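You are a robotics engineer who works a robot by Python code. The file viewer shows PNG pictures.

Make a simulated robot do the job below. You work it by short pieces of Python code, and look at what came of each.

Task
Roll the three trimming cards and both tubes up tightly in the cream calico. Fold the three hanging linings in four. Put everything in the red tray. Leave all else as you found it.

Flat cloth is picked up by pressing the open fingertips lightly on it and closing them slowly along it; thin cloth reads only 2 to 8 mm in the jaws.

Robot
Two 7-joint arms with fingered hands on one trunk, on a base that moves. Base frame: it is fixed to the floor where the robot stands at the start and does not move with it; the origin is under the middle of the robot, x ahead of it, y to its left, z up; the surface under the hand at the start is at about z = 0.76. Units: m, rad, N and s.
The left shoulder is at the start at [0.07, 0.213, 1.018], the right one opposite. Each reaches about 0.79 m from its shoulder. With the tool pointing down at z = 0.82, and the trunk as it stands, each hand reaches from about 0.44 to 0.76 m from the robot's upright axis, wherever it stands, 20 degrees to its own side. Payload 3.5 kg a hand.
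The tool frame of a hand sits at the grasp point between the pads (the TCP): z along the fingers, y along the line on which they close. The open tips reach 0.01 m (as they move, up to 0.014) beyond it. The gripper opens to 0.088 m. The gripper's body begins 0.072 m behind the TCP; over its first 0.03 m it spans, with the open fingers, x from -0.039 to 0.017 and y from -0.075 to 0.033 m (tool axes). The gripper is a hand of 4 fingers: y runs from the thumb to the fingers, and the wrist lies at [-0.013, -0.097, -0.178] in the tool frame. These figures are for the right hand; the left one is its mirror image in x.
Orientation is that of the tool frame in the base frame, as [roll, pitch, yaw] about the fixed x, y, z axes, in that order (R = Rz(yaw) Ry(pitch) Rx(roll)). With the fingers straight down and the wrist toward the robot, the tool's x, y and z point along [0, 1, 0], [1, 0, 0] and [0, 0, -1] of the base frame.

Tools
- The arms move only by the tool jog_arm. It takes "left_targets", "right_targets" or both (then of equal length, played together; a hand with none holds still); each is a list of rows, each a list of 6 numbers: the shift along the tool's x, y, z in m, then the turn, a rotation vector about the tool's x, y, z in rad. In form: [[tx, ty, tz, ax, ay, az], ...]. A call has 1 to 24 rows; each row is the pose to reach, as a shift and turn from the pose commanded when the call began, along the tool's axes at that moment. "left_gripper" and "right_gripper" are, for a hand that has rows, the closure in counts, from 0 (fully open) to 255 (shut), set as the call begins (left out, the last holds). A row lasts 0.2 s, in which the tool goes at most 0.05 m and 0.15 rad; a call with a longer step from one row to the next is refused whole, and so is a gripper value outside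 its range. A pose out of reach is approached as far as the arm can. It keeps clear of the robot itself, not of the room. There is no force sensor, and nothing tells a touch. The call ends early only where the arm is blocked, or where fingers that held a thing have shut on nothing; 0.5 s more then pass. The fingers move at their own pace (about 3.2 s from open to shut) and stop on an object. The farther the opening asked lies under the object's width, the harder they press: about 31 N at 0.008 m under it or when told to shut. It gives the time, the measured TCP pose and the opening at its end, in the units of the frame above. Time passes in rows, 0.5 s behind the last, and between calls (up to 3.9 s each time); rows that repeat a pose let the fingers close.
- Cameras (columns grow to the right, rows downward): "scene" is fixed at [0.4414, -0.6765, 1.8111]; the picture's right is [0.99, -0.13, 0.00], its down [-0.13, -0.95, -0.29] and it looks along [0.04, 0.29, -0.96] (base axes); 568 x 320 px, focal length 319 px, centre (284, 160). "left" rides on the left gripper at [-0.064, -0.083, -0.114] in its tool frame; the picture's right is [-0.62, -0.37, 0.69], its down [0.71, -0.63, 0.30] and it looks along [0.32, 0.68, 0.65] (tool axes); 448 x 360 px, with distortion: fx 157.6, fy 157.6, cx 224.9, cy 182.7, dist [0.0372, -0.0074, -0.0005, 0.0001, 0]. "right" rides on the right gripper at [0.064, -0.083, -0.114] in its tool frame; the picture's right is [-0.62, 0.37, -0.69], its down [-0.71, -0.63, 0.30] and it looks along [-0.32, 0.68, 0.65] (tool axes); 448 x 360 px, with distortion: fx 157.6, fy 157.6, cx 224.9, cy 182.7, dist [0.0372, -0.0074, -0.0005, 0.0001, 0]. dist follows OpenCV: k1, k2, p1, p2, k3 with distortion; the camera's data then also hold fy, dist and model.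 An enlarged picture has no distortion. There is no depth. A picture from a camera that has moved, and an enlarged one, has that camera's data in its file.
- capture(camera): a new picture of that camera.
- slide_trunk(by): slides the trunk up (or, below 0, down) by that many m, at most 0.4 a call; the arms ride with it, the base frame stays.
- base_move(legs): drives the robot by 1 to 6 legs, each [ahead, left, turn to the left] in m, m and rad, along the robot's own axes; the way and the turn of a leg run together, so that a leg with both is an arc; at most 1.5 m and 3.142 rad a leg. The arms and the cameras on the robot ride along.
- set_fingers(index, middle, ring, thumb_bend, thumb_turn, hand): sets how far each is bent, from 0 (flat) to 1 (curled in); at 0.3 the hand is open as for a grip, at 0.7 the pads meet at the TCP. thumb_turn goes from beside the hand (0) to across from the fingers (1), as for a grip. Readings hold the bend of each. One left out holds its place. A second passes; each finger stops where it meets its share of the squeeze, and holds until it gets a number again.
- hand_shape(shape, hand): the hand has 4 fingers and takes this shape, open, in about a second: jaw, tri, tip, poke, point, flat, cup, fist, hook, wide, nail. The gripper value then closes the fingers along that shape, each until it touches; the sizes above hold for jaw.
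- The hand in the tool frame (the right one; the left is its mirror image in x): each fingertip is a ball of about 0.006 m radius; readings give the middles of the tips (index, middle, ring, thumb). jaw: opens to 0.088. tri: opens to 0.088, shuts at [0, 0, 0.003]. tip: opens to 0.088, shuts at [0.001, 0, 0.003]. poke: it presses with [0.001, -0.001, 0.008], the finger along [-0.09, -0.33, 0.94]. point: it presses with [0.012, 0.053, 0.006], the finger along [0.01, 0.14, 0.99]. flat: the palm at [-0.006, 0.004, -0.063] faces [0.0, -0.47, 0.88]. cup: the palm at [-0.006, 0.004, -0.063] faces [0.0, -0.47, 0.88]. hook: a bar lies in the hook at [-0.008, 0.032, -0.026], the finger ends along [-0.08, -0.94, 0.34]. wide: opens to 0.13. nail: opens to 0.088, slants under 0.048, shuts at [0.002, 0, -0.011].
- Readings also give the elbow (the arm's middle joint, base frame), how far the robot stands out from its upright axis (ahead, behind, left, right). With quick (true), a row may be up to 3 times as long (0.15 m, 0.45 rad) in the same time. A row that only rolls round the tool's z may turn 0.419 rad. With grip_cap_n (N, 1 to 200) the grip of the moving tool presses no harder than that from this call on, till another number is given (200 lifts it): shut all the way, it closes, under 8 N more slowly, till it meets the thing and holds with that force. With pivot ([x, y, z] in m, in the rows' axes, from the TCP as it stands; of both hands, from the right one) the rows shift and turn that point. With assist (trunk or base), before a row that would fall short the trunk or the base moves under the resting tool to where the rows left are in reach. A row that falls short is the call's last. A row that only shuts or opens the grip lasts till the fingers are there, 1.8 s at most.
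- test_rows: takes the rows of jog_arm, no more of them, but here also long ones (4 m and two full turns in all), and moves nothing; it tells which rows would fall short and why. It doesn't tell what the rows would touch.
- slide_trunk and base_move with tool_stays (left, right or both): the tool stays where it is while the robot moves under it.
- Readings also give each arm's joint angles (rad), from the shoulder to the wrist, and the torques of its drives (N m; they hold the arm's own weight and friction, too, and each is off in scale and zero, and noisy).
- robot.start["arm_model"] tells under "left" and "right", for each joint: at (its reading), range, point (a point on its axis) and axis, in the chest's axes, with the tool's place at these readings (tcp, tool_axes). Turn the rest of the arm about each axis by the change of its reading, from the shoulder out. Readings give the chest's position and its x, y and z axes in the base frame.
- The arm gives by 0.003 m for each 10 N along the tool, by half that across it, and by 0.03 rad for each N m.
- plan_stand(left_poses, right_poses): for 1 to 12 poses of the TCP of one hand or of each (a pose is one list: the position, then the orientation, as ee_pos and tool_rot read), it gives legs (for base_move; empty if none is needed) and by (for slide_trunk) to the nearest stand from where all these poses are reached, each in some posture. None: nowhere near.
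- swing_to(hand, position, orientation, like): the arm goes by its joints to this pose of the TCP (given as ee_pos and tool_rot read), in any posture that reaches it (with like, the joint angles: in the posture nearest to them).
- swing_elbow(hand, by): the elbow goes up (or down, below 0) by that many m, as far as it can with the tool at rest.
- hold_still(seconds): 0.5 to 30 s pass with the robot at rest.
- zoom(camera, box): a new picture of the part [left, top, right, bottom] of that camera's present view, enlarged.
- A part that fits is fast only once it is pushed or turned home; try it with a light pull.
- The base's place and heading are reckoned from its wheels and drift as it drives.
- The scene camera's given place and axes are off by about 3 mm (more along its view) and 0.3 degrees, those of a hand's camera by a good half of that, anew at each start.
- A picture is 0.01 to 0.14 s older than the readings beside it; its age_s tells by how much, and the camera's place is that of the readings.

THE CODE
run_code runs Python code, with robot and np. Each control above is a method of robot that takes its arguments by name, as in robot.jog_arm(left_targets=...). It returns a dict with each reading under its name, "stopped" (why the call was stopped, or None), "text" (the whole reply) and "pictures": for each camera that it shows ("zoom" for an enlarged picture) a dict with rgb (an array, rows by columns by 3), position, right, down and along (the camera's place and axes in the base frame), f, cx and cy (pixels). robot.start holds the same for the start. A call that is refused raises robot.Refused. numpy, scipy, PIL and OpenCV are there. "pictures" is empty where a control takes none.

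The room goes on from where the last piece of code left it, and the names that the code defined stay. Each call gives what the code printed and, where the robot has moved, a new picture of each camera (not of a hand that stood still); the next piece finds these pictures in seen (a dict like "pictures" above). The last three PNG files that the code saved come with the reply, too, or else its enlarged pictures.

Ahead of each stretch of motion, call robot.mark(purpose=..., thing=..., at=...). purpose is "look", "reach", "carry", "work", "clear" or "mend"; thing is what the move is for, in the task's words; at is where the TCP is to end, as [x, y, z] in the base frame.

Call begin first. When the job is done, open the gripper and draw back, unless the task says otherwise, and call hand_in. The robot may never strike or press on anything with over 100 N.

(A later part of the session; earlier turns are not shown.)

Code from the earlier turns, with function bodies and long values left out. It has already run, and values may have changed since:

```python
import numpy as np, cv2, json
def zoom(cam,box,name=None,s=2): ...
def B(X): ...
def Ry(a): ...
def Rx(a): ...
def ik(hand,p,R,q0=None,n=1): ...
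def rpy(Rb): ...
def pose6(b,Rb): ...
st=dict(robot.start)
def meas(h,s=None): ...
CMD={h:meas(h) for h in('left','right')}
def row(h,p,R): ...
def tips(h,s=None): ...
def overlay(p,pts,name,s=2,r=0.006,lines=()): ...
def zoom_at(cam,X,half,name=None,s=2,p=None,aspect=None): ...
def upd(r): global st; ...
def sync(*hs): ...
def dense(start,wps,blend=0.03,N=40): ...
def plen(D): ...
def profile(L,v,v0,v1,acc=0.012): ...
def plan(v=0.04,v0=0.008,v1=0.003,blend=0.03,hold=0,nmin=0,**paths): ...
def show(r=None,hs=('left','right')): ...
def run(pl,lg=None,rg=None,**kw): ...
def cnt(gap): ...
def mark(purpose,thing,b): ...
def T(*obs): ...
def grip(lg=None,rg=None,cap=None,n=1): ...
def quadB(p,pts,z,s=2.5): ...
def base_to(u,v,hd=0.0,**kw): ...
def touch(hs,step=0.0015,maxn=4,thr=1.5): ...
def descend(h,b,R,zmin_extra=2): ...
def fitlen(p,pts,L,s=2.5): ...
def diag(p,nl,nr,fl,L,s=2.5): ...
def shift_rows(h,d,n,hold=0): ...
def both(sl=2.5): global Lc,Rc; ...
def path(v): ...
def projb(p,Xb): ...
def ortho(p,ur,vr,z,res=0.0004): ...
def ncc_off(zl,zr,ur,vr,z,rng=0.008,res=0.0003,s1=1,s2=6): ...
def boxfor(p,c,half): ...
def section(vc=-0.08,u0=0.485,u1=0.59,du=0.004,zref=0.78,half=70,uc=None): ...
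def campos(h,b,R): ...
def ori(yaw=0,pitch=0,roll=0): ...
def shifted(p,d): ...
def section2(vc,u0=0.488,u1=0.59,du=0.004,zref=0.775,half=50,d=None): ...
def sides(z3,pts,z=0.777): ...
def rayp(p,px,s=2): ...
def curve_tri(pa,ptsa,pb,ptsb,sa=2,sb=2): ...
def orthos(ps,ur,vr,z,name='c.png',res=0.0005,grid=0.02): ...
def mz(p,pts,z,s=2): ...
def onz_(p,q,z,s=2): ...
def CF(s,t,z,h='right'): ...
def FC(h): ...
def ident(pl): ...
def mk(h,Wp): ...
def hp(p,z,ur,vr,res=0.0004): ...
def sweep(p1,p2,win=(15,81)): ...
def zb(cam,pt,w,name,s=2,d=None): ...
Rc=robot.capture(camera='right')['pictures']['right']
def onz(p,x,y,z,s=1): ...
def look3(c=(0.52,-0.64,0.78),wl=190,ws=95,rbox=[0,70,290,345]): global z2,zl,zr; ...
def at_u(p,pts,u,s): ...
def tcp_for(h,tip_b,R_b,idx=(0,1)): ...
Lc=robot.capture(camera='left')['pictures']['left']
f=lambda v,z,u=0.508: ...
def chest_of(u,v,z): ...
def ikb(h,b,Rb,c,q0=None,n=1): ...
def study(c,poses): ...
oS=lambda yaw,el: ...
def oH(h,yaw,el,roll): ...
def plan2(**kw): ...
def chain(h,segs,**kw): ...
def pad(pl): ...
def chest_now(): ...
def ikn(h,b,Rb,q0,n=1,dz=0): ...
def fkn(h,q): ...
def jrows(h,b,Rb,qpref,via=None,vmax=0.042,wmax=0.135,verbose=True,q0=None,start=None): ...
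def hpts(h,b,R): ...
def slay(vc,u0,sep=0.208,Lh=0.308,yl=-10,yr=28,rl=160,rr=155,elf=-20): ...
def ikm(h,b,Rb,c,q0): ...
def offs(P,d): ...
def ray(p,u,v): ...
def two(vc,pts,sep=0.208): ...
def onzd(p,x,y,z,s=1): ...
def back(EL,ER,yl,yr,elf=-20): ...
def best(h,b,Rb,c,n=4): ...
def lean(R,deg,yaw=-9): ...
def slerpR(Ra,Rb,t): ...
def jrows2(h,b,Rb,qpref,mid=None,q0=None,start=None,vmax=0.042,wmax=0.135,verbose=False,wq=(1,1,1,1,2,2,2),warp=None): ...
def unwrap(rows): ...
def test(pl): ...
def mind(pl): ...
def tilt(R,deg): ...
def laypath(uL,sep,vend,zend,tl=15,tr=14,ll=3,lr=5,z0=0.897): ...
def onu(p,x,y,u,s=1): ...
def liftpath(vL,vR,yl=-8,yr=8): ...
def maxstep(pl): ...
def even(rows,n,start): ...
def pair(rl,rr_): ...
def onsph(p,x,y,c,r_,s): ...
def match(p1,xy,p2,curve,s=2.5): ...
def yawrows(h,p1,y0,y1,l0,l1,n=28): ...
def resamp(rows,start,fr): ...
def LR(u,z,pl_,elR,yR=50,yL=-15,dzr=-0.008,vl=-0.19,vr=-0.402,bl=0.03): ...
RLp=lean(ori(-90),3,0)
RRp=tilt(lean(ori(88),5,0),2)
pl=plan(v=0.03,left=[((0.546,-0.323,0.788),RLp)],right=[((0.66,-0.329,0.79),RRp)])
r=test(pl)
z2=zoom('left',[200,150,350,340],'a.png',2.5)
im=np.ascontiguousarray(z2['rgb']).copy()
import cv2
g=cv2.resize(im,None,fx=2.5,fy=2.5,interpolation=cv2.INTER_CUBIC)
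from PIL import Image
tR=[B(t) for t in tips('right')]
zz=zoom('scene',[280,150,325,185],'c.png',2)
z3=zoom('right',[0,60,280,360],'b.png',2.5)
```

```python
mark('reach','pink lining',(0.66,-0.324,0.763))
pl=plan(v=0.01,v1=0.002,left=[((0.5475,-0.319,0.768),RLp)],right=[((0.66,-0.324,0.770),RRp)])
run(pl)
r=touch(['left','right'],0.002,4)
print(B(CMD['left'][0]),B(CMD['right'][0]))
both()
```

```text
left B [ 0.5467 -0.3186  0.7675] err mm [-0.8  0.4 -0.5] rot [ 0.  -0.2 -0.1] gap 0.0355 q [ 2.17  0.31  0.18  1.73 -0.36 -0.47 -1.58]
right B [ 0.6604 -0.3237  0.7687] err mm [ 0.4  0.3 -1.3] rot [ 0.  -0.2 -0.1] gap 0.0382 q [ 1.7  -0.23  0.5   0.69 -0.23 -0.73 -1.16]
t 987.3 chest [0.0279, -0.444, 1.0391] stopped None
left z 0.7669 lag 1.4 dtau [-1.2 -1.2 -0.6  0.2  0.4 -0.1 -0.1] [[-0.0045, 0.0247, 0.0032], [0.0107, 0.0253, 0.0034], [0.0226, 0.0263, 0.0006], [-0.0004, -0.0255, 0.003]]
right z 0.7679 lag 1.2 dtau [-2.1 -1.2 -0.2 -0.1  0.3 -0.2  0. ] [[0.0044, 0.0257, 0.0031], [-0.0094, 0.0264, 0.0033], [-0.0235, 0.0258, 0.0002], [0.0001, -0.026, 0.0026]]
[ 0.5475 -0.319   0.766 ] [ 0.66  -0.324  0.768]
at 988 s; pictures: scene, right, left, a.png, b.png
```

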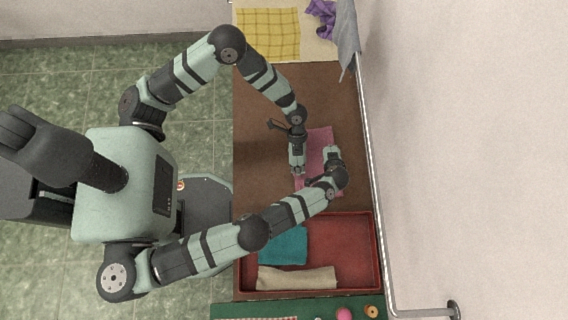

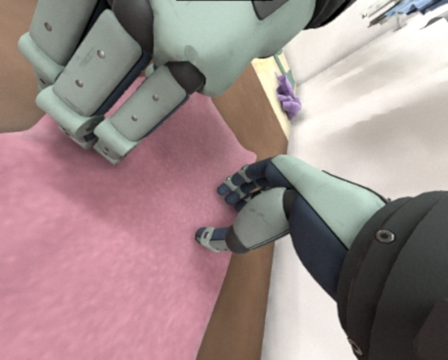

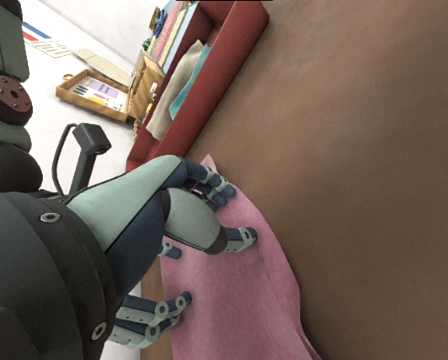

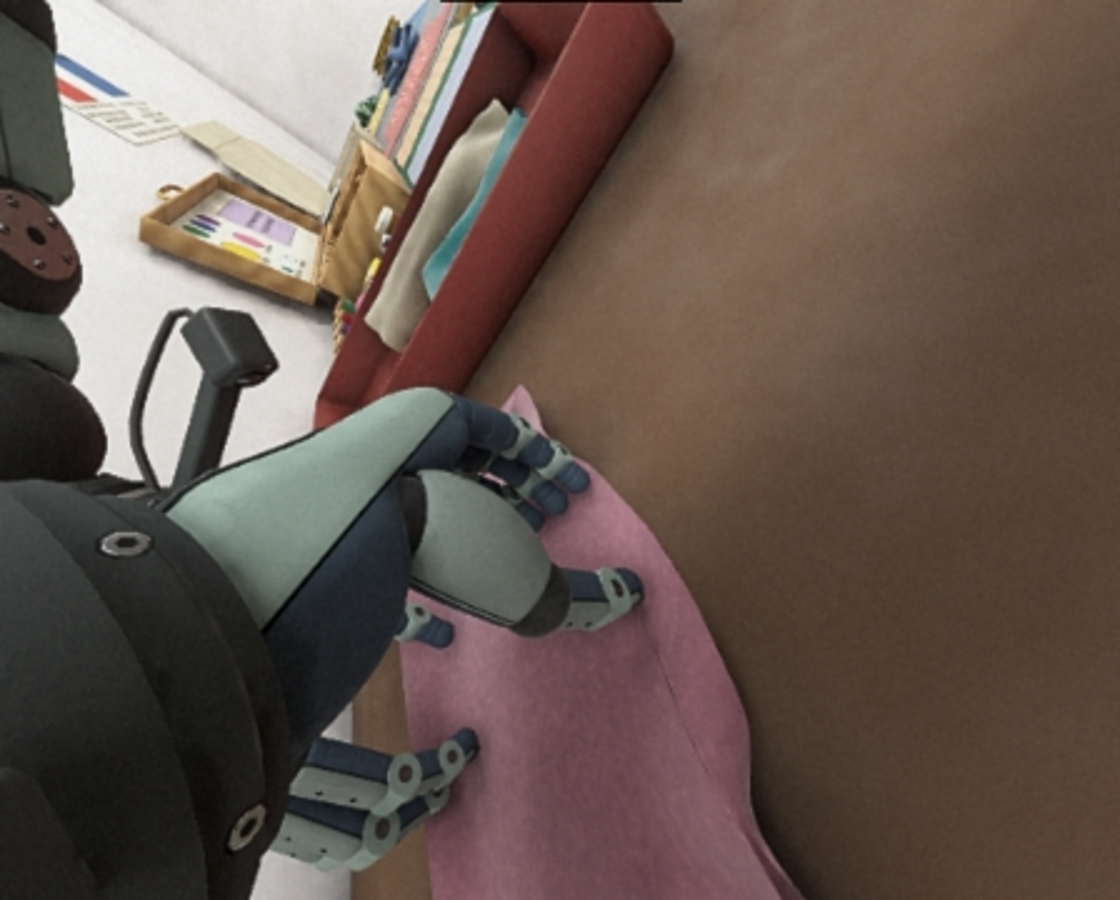

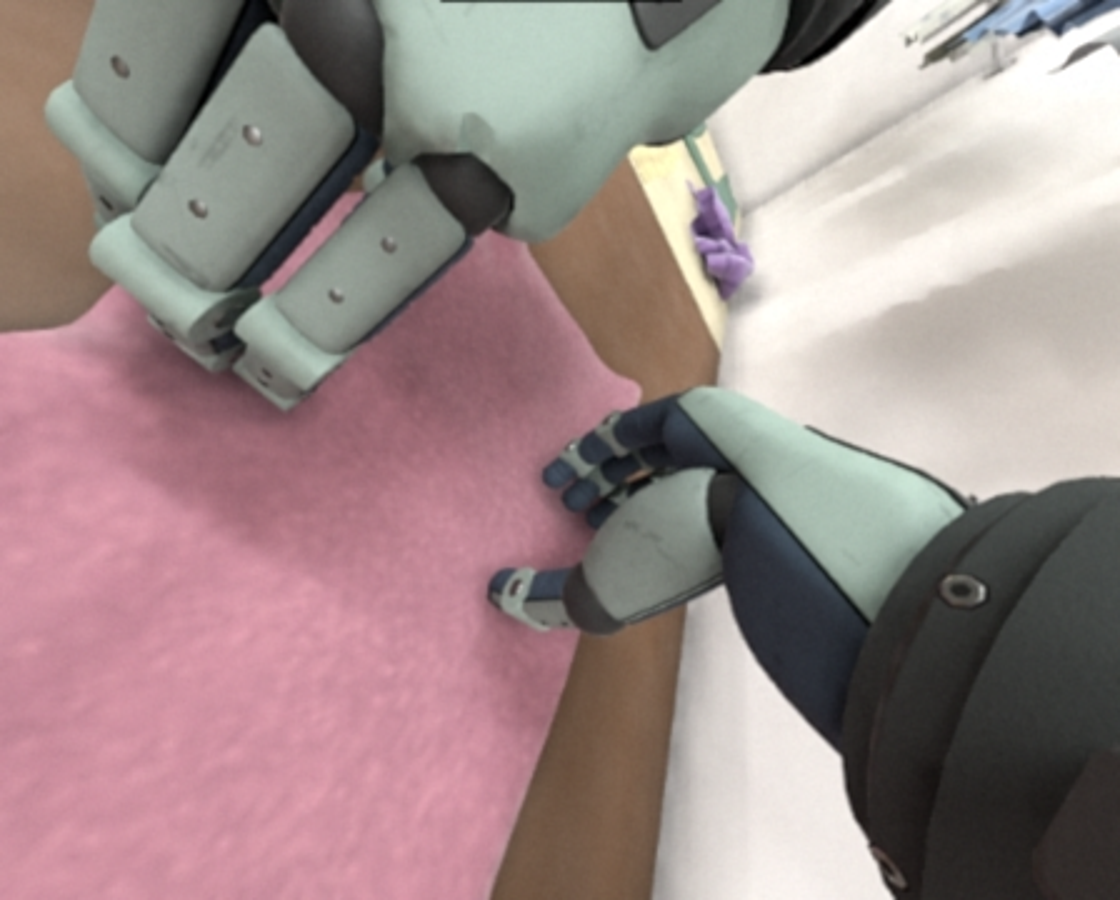

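```python
r=touch(['left','right'],0.002,3)
print(B(CMD['left'][0]),B(CMD['right'][0]))
both();z2=zoom('left',[200,165,290,255],'a.png',2.5);z3=zoom('right',[175,170,265,260],'b.png',2.5)
```

```text
left z 0.7667 lag 1.8 dtau [-1.3  0.6 -0.4  0.4  0.1 -0.2 -0. ] [[-0.0045, 0.0247, 0.0032], [0.0107, 0.0253, 0.0034], [0.0226, 0.0263, 0.0006], [0.0006, -0.0258, 0.0027]]
right z 0.7677 lag 1.8 dtau [-1.1 -0.2 -0.7  0.7  0.3  0.  -0. ] [[0.0044, 0.0257, 0.0031], [-0.0094, 0.0264, 0.0033], [-0.0235, 0.0258, 0.0002], [-0.0007, -0.0272, 0.0019]]
[ 0.5475 -0.319   0.764 ] [ 0.66  -0.324  0.766]
at 989 s; pictures: scene, left, a.png, b.png
```

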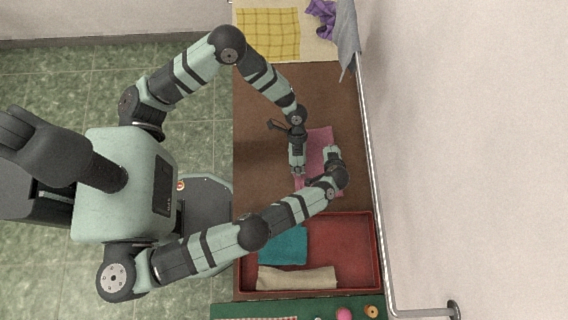

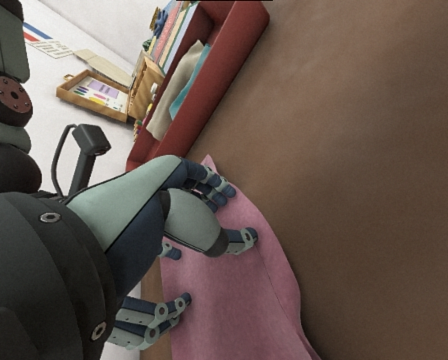

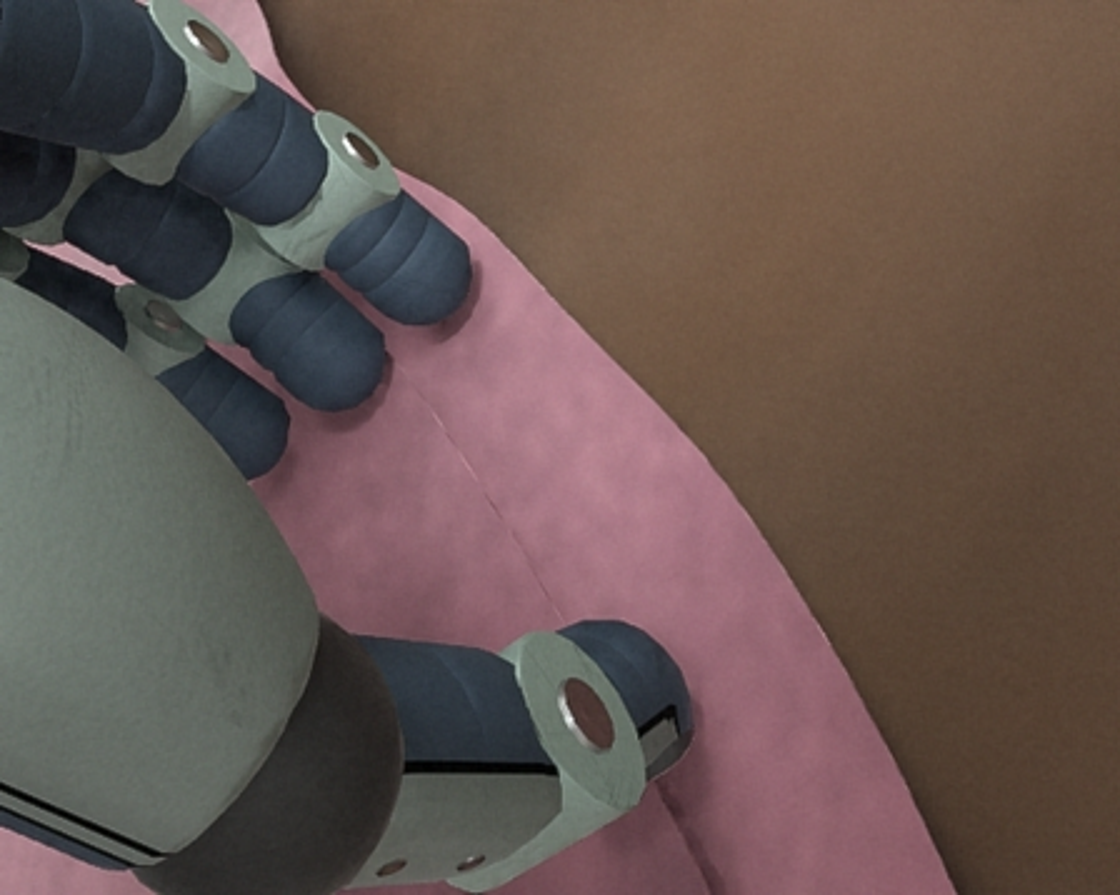

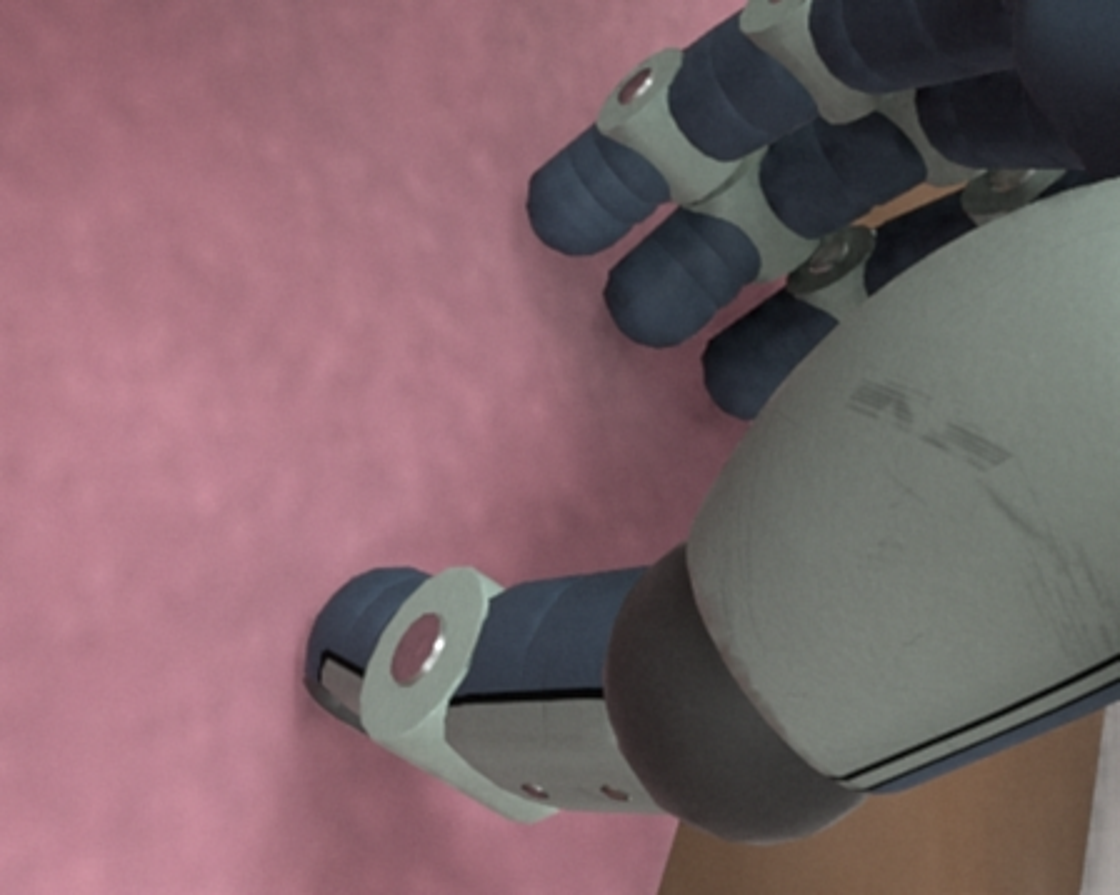

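```python
pl={'left':shift_rows('left',np.array([0,0,-0.0022]),1),'right':shift_rows('right',np.array([0,0,-0.0024]),1)}
run(pl);print(st['left_fingertips'],st['right_fingertips'])
mark('work','pink lining',(0.66,-0.324,0.764))
grip(255,255,cap=7,n=2)
both();z2=zoom('left',[180,140,330,290],'a.png',2.5);z3=zoom('right',[60,80,300,320],'b.png',2.5)
zc=zoom('scene',[255,110,375,205],'c.png',2)
```

```text
left B [ 0.5474 -0.3194  0.7672] err mm [-0.1 -0.4  5.4] rot [-0.1 -0.5 -0.2] gap 0.0376 q [ 2.16  0.31  0.19  1.72 -0.36 -0.47 -1.58]
right B [ 0.6606 -0.3241  0.7675] err mm [ 0.6 -0.1  3.9] rot [-0.2 -0.5 -0.1] gap 0.0399 q [ 1.69 -0.24  0.5   0.66 -0.22 -0.74 -1.16]
t 989.2 chest [0.0256, -0.4439, 1.0394] stopped None
[[-0.0048, 0.0233, 0.0043], [0.0107, 0.0253, 0.0034], [0.0226, 0.0263, 0.0006], [-0.0004, -0.025, 0.003]] [[0.0044, 0.0257, 0.0031], [-0.0094, 0.0264, 0.0033], [-0.0235, 0.0258, 0.0002], [-0.0007, -0.0272, 0.0019]]
left B [ 0.5484 -0.3194  0.767 ] err mm [ 0.9 -0.4  5.2] rot [-0.1 -0.4 -0.2] gap 0.0 q [ 2.16  0.31  0.19  1.71 -0.36 -0.47 -1.58]
right B [ 0.6604 -0.3236  0.7672] err mm [0.4 0.4 3.6] rot [ 0.1 -0.4 -0.1] gap 0.0014 q [ 1.68 -0.23  0.5   0.66 -0.23 -0.74 -1.16]
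t 991.8 chest [0.0258, -0.4439, 1.0392] stopped None
  tips [[-0.0051, 0.0017, 0.0025], [0.0091, 0.0016, 0.0034], [0.0241, -0.0006, 0.0005], [0.0006, -0.0105, 0.0033]] [0.7, 0.71, 0.72, 0.69, 1.0]
  tips [[0.0051, 0.0018, 0.0028], [-0.0094, 0.0004, 0.0024], [-0.0225, -0.0026, 0.0002], [0.0009, -0.0114, 0.0026]] [0.71, 0.72, 0.72, 0.64, 1.0]
at 992 s; pictures: scene, right, left, a.png, b.png, c.png
```

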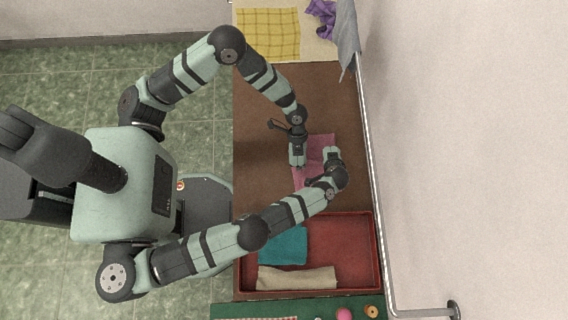

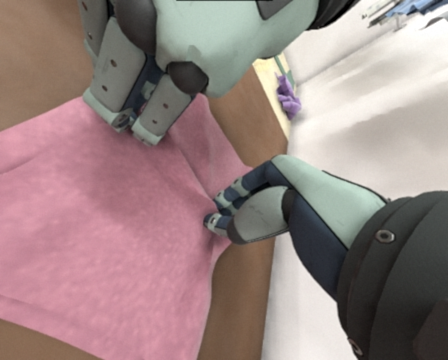

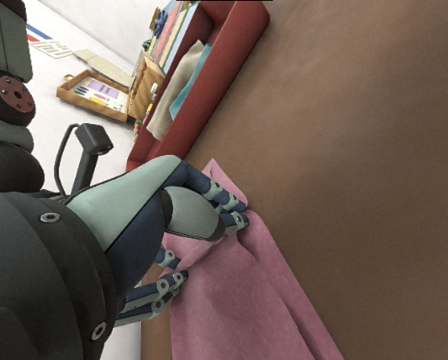

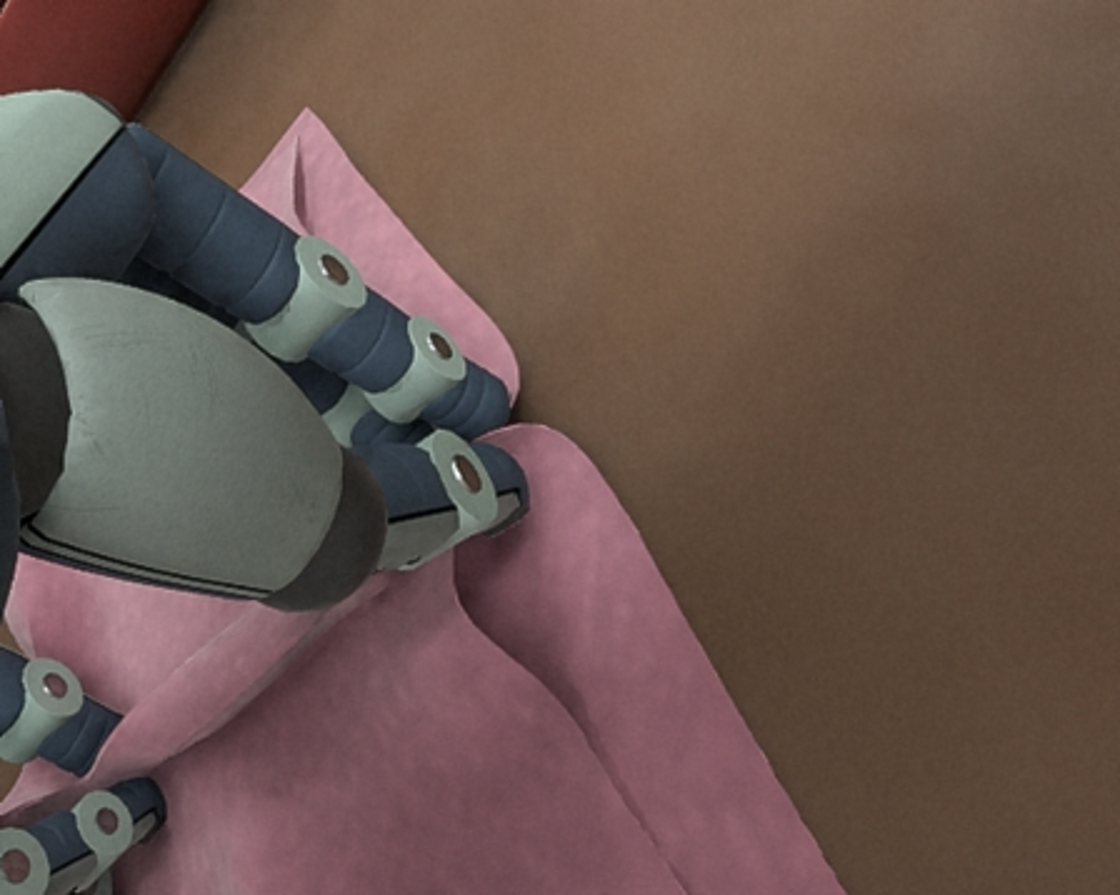

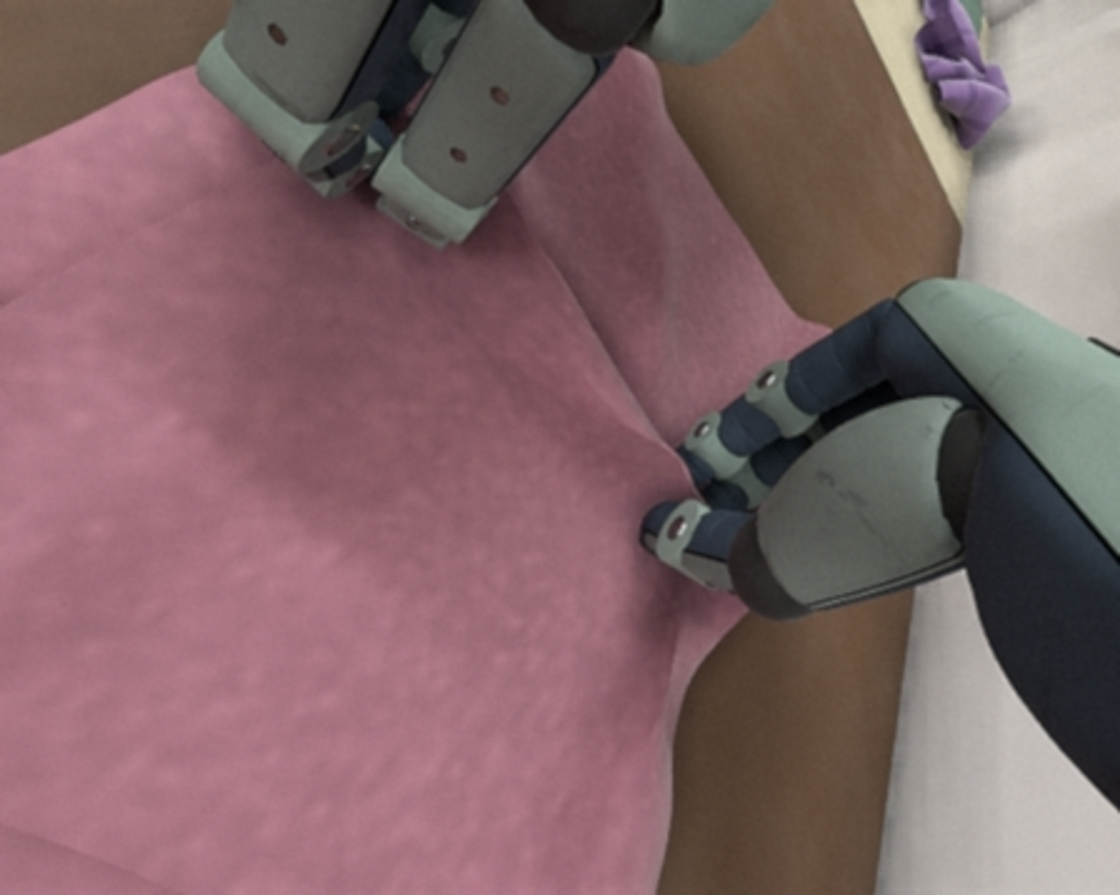

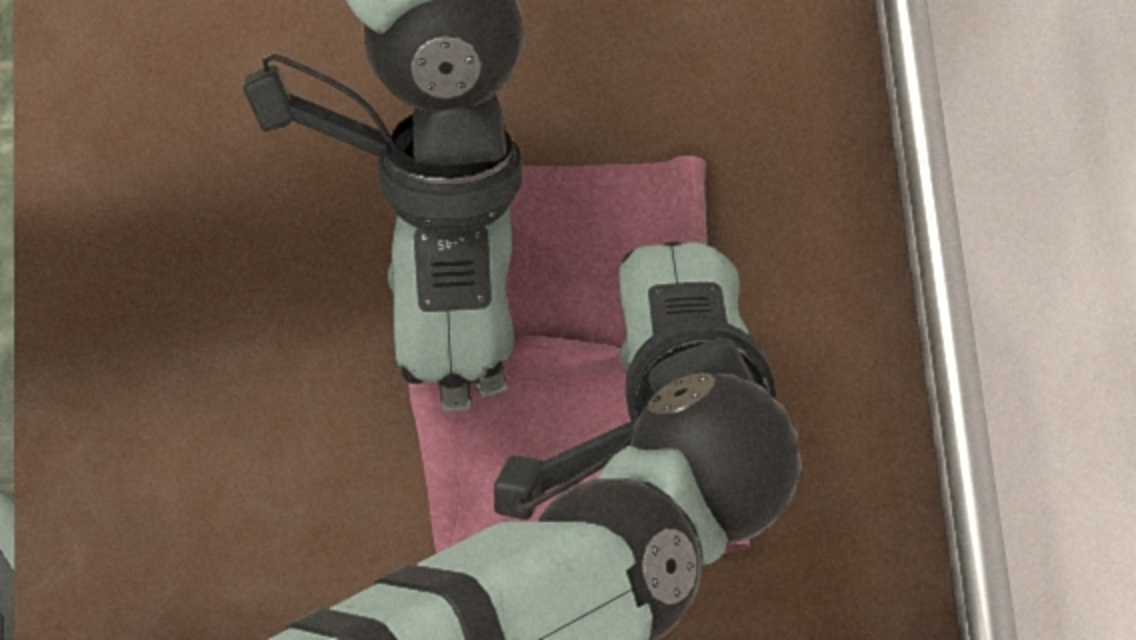

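```python
mark('work','pink lining',(0.66,-0.324,0.792))
pl={'left':shift_rows('left',np.array([0,0,0.029]),4),'right':shift_rows('right',np.array([0,0,0.028]),4)}
run(pl);print(st['left_fingertips'],st['right_fingertips'])
both();z2=zoom('left',[180,140,330,290],'a.png',2.5);z3=zoom('right',[60,80,300,320],'b.png',2.5)
zc=zoom('scene',[255,110,375,205],'c.png',2)
```

```text
left B [ 0.5471 -0.3189  0.7907] err mm [-0.4  0.1 -0.1] rot [-0.1 -0.  -0.2] gap 0.0 q [ 2.23  0.32  0.19  1.74 -0.35 -0.51 -1.55]
right B [ 0.6602 -0.3239  0.7897] err mm [ 0.2  0.1 -1.9] rot [ 0.1 -0.2 -0.1] gap 0.001 q [ 1.76 -0.22  0.51  0.73 -0.23 -0.74 -1.14]
t 993.8 chest [0.028, -0.444, 1.0393] stopped None
[[-0.0059, 0.0007, 0.0027], [0.0086, 0.0019, 0.0039], [0.0235, -0.001, -0.0002], [0.0002, -0.0088, 0.0031]] [[0.0051, 0.0018, 0.0028], [-0.0091, -0.0001, 0.0034], [-0.0225, -0.0026, 0.0002], [-0.0004, -0.0106, 0.0022]]
at 994 s; pictures: scene, right, left, a.png, b.png, c.png
```

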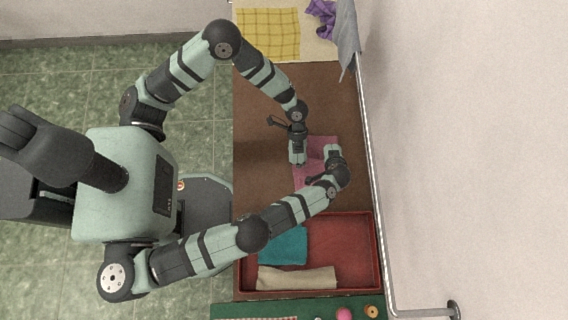

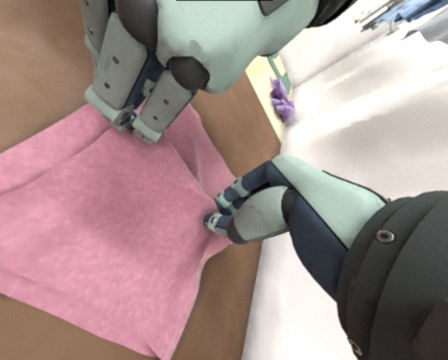

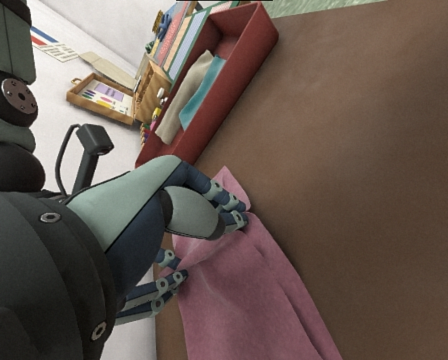

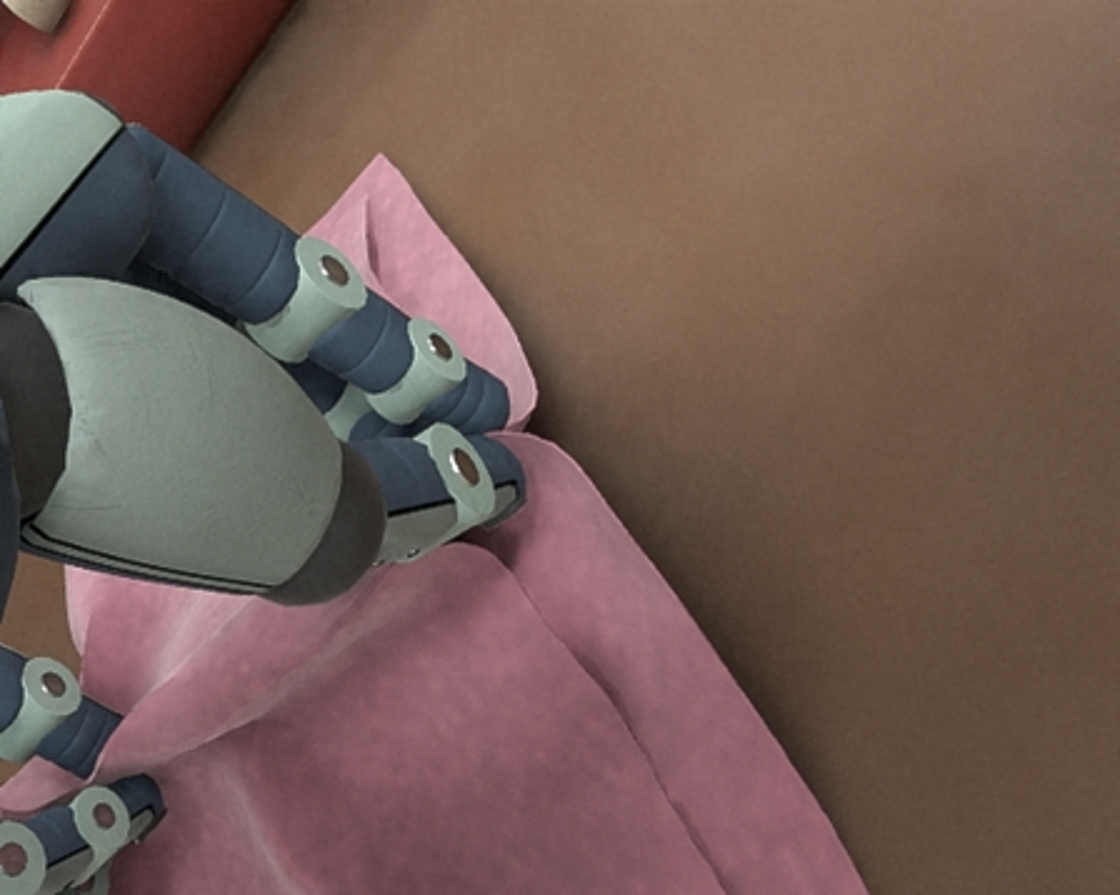

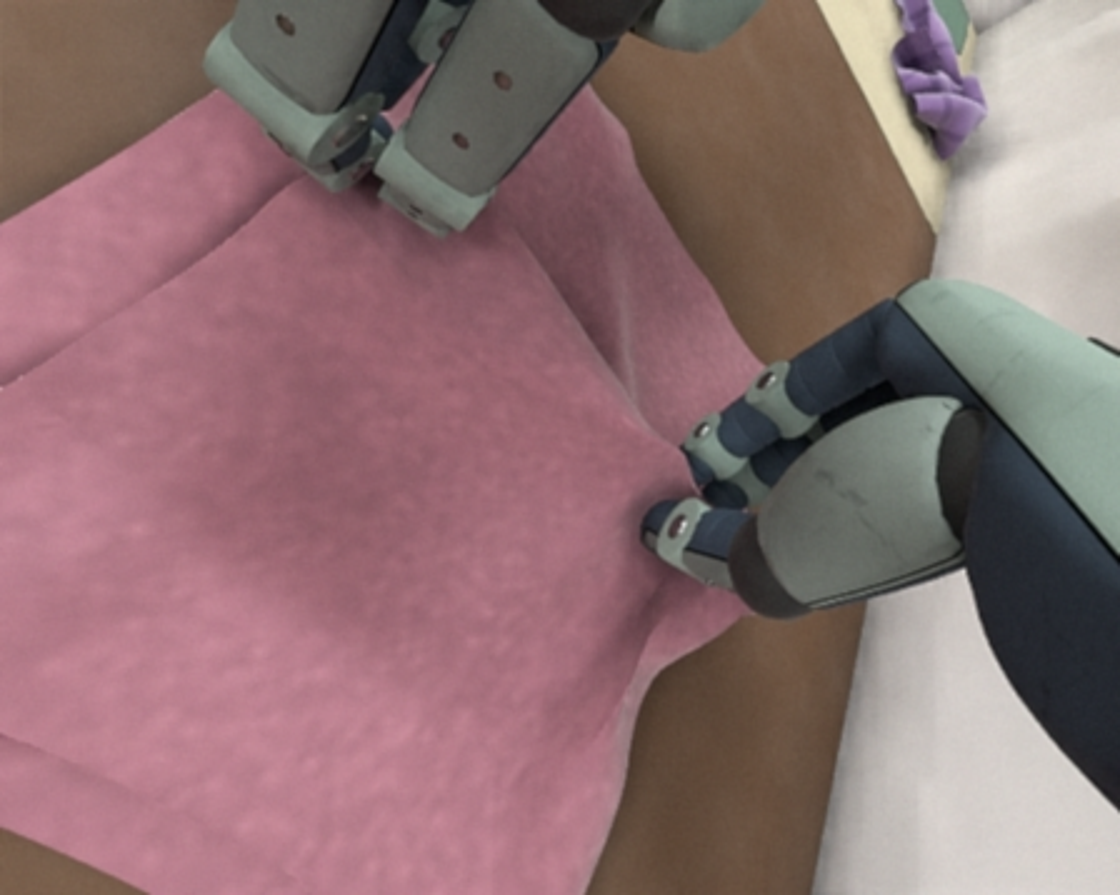

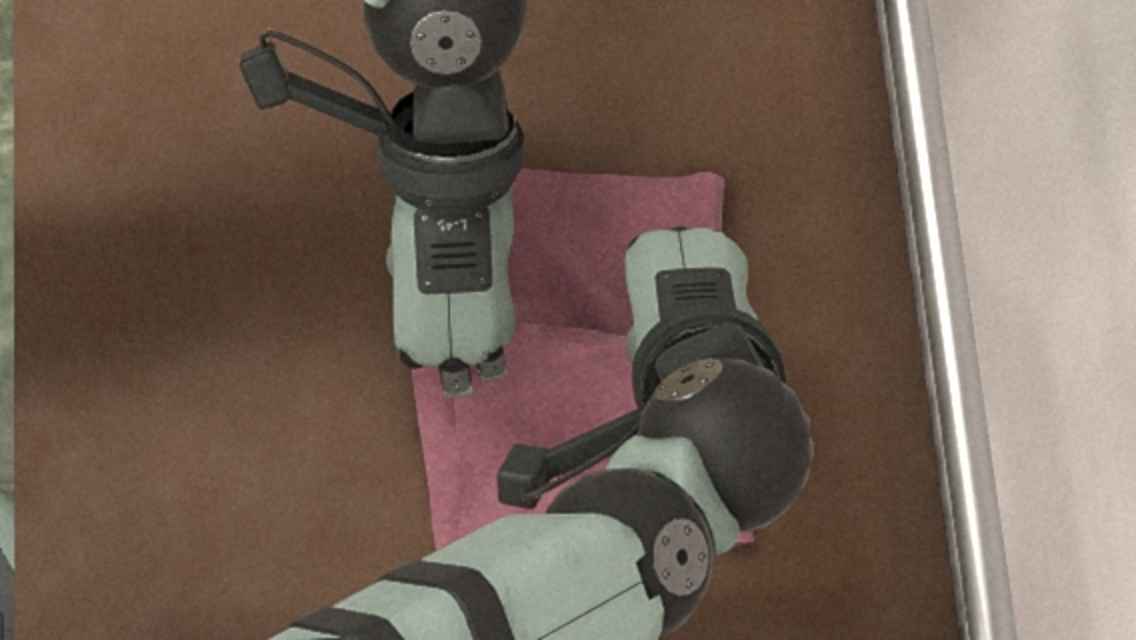

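```python
mark('work','pink lining',(0.70,-0.35,0.92))
RL2=lean(ori(-90),8,0);RR2=lean(ori(90),8,0)
pl=plan(v=0.022,left=[((0.5475,-0.319,0.865),RLp),((0.587,-0.345,0.92),RL2)],right=[((0.66,-0.324,0.866),RRp),((0.70,-0.35,0.921),RR2)]);r=test(pl)
if 'every row' in r['text']:
    run(pl);both();zc=zoom('scene',[255,110,375,205],'c.png',2)
```

```text
9 rows: every row is in reach
left B [ 0.5868 -0.3447  0.9194] err mm [-0.2  0.3 -0.6] rot [-0.3  0.1 -0.1] gap 0.0 q [ 2.46  0.29  0.29  1.63 -0.32 -0.7  -1.37]
right B [ 0.6994 -0.3495  0.9194] err mm [-0.6  0.5 -1.6] rot [-0.  -0.2 -0.1] gap 0.001 q [ 1.81 -0.27  0.64  0.3  -0.02 -1.18 -1.28]
t 996.1 chest [0.0278, -0.444, 1.0378] stopped None
at 997 s; pictures: scene, right, left, a.png, b.png, c.png
```

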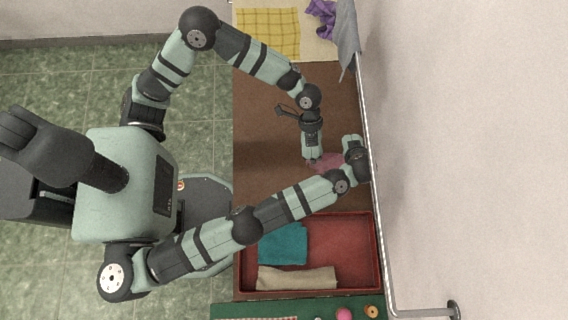

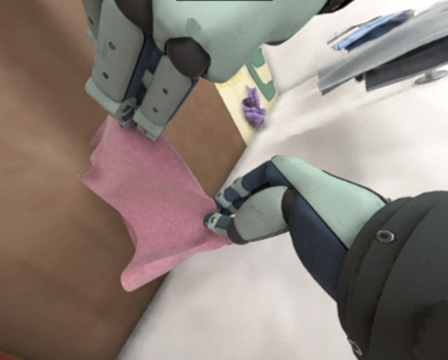

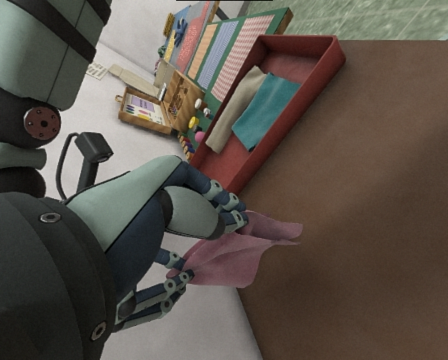

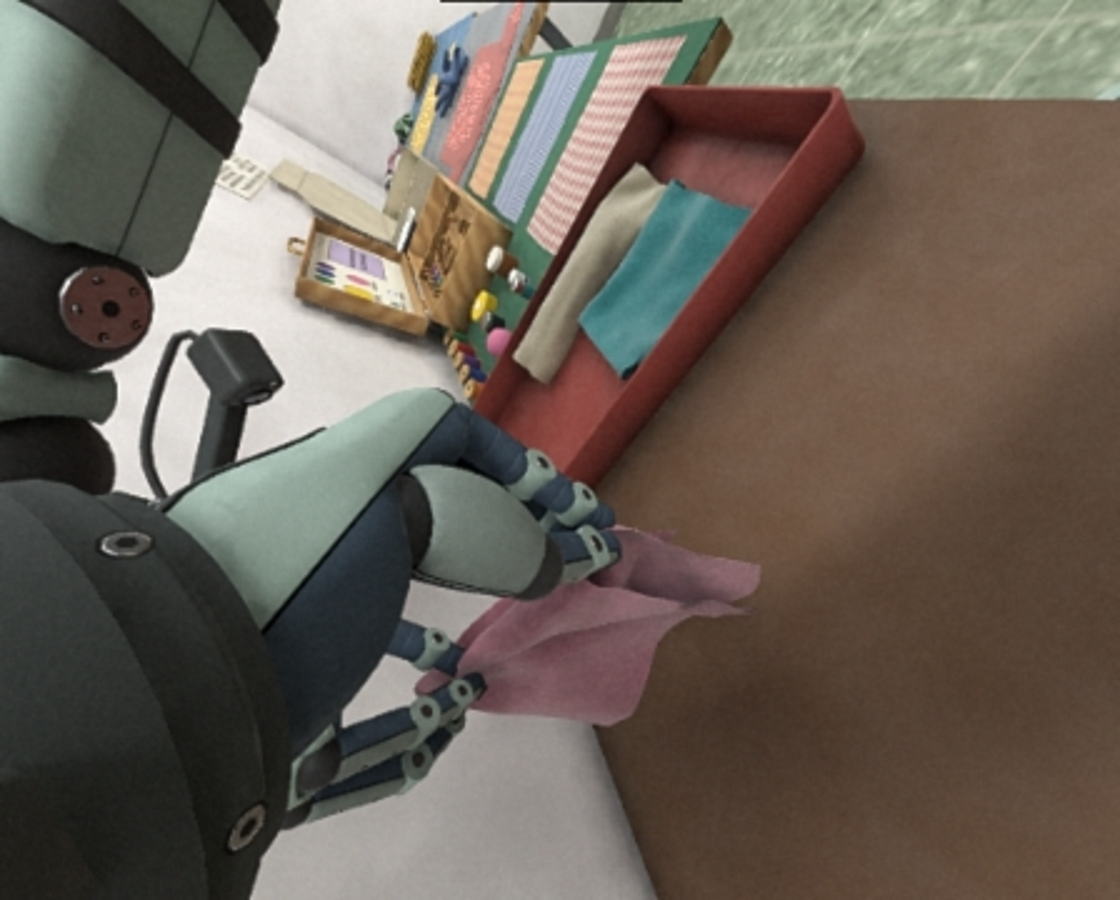

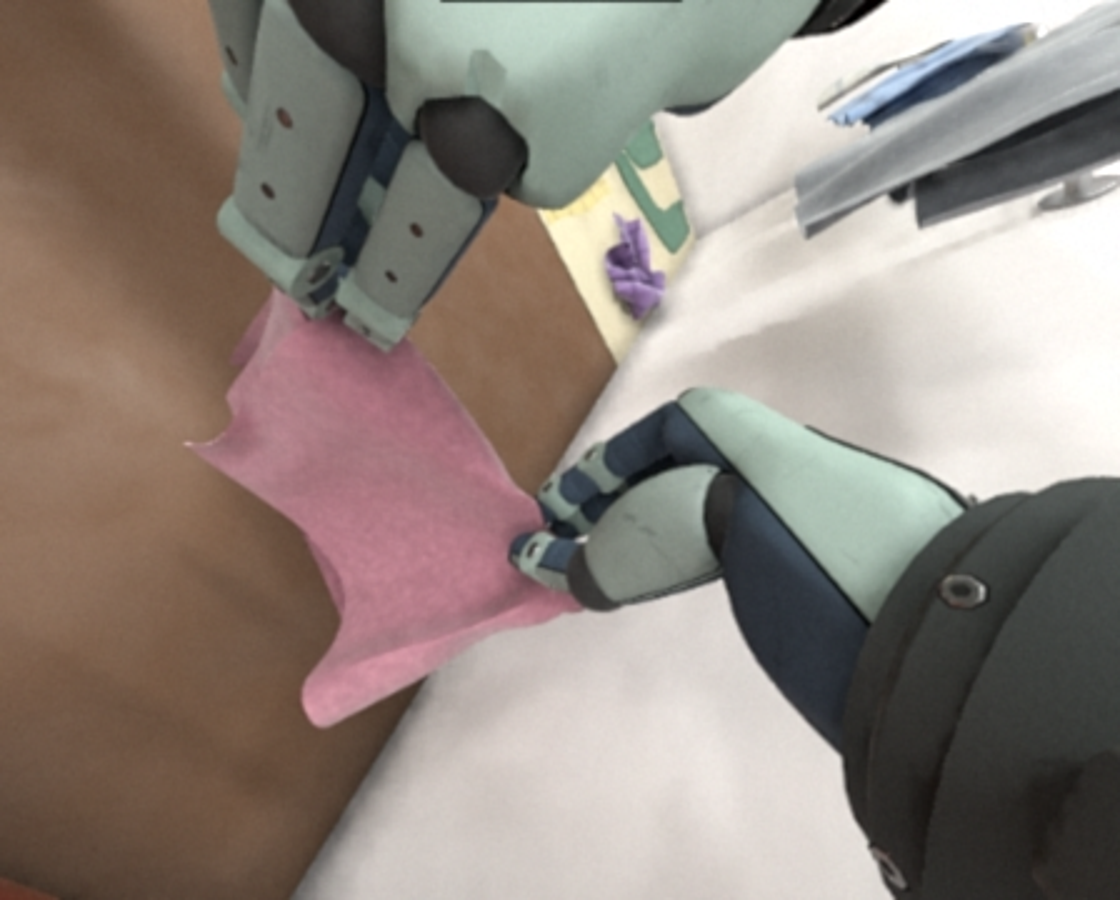

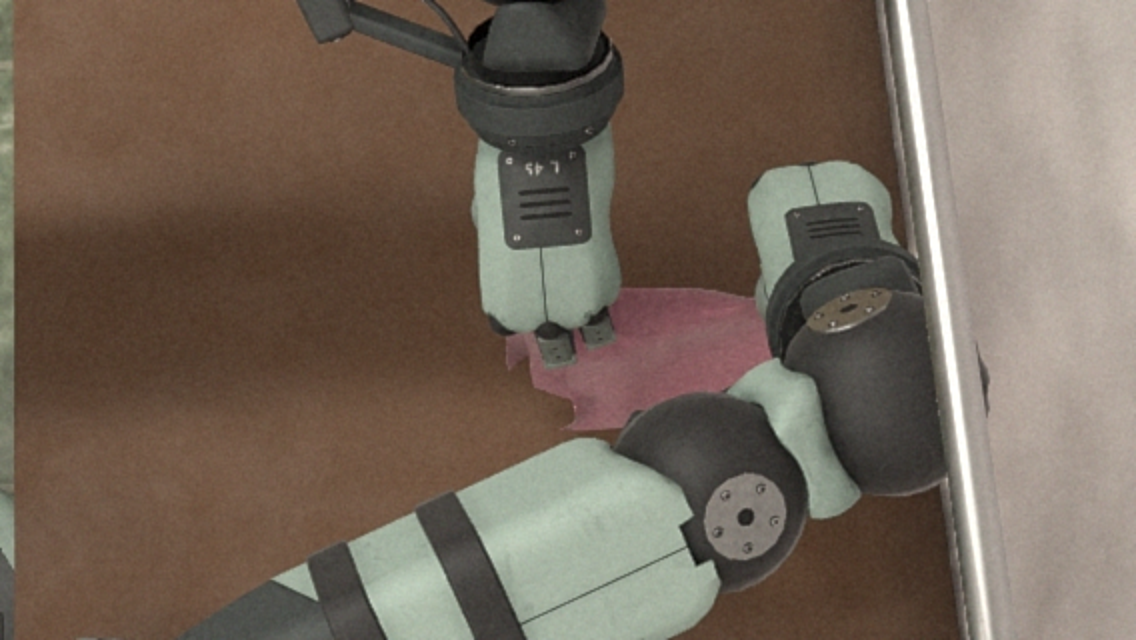

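```python
lp=laypath(0.595,0.1127,-0.626,0.781,tl=7,tr=10,ll=12,lr=10)
pl=plan(v=0.026,**lp);print(mind(pl)[-1]);r=test(pl)
z2=zoom('left',[170,180,320,300],'a.png',2.5);z3=zoom('right',[60,100,260,310],'b.png',2.5)
```

```text
0.112
15 rows: every row is in reach
at 997 s; pictures: scene, a.png, b.png
```

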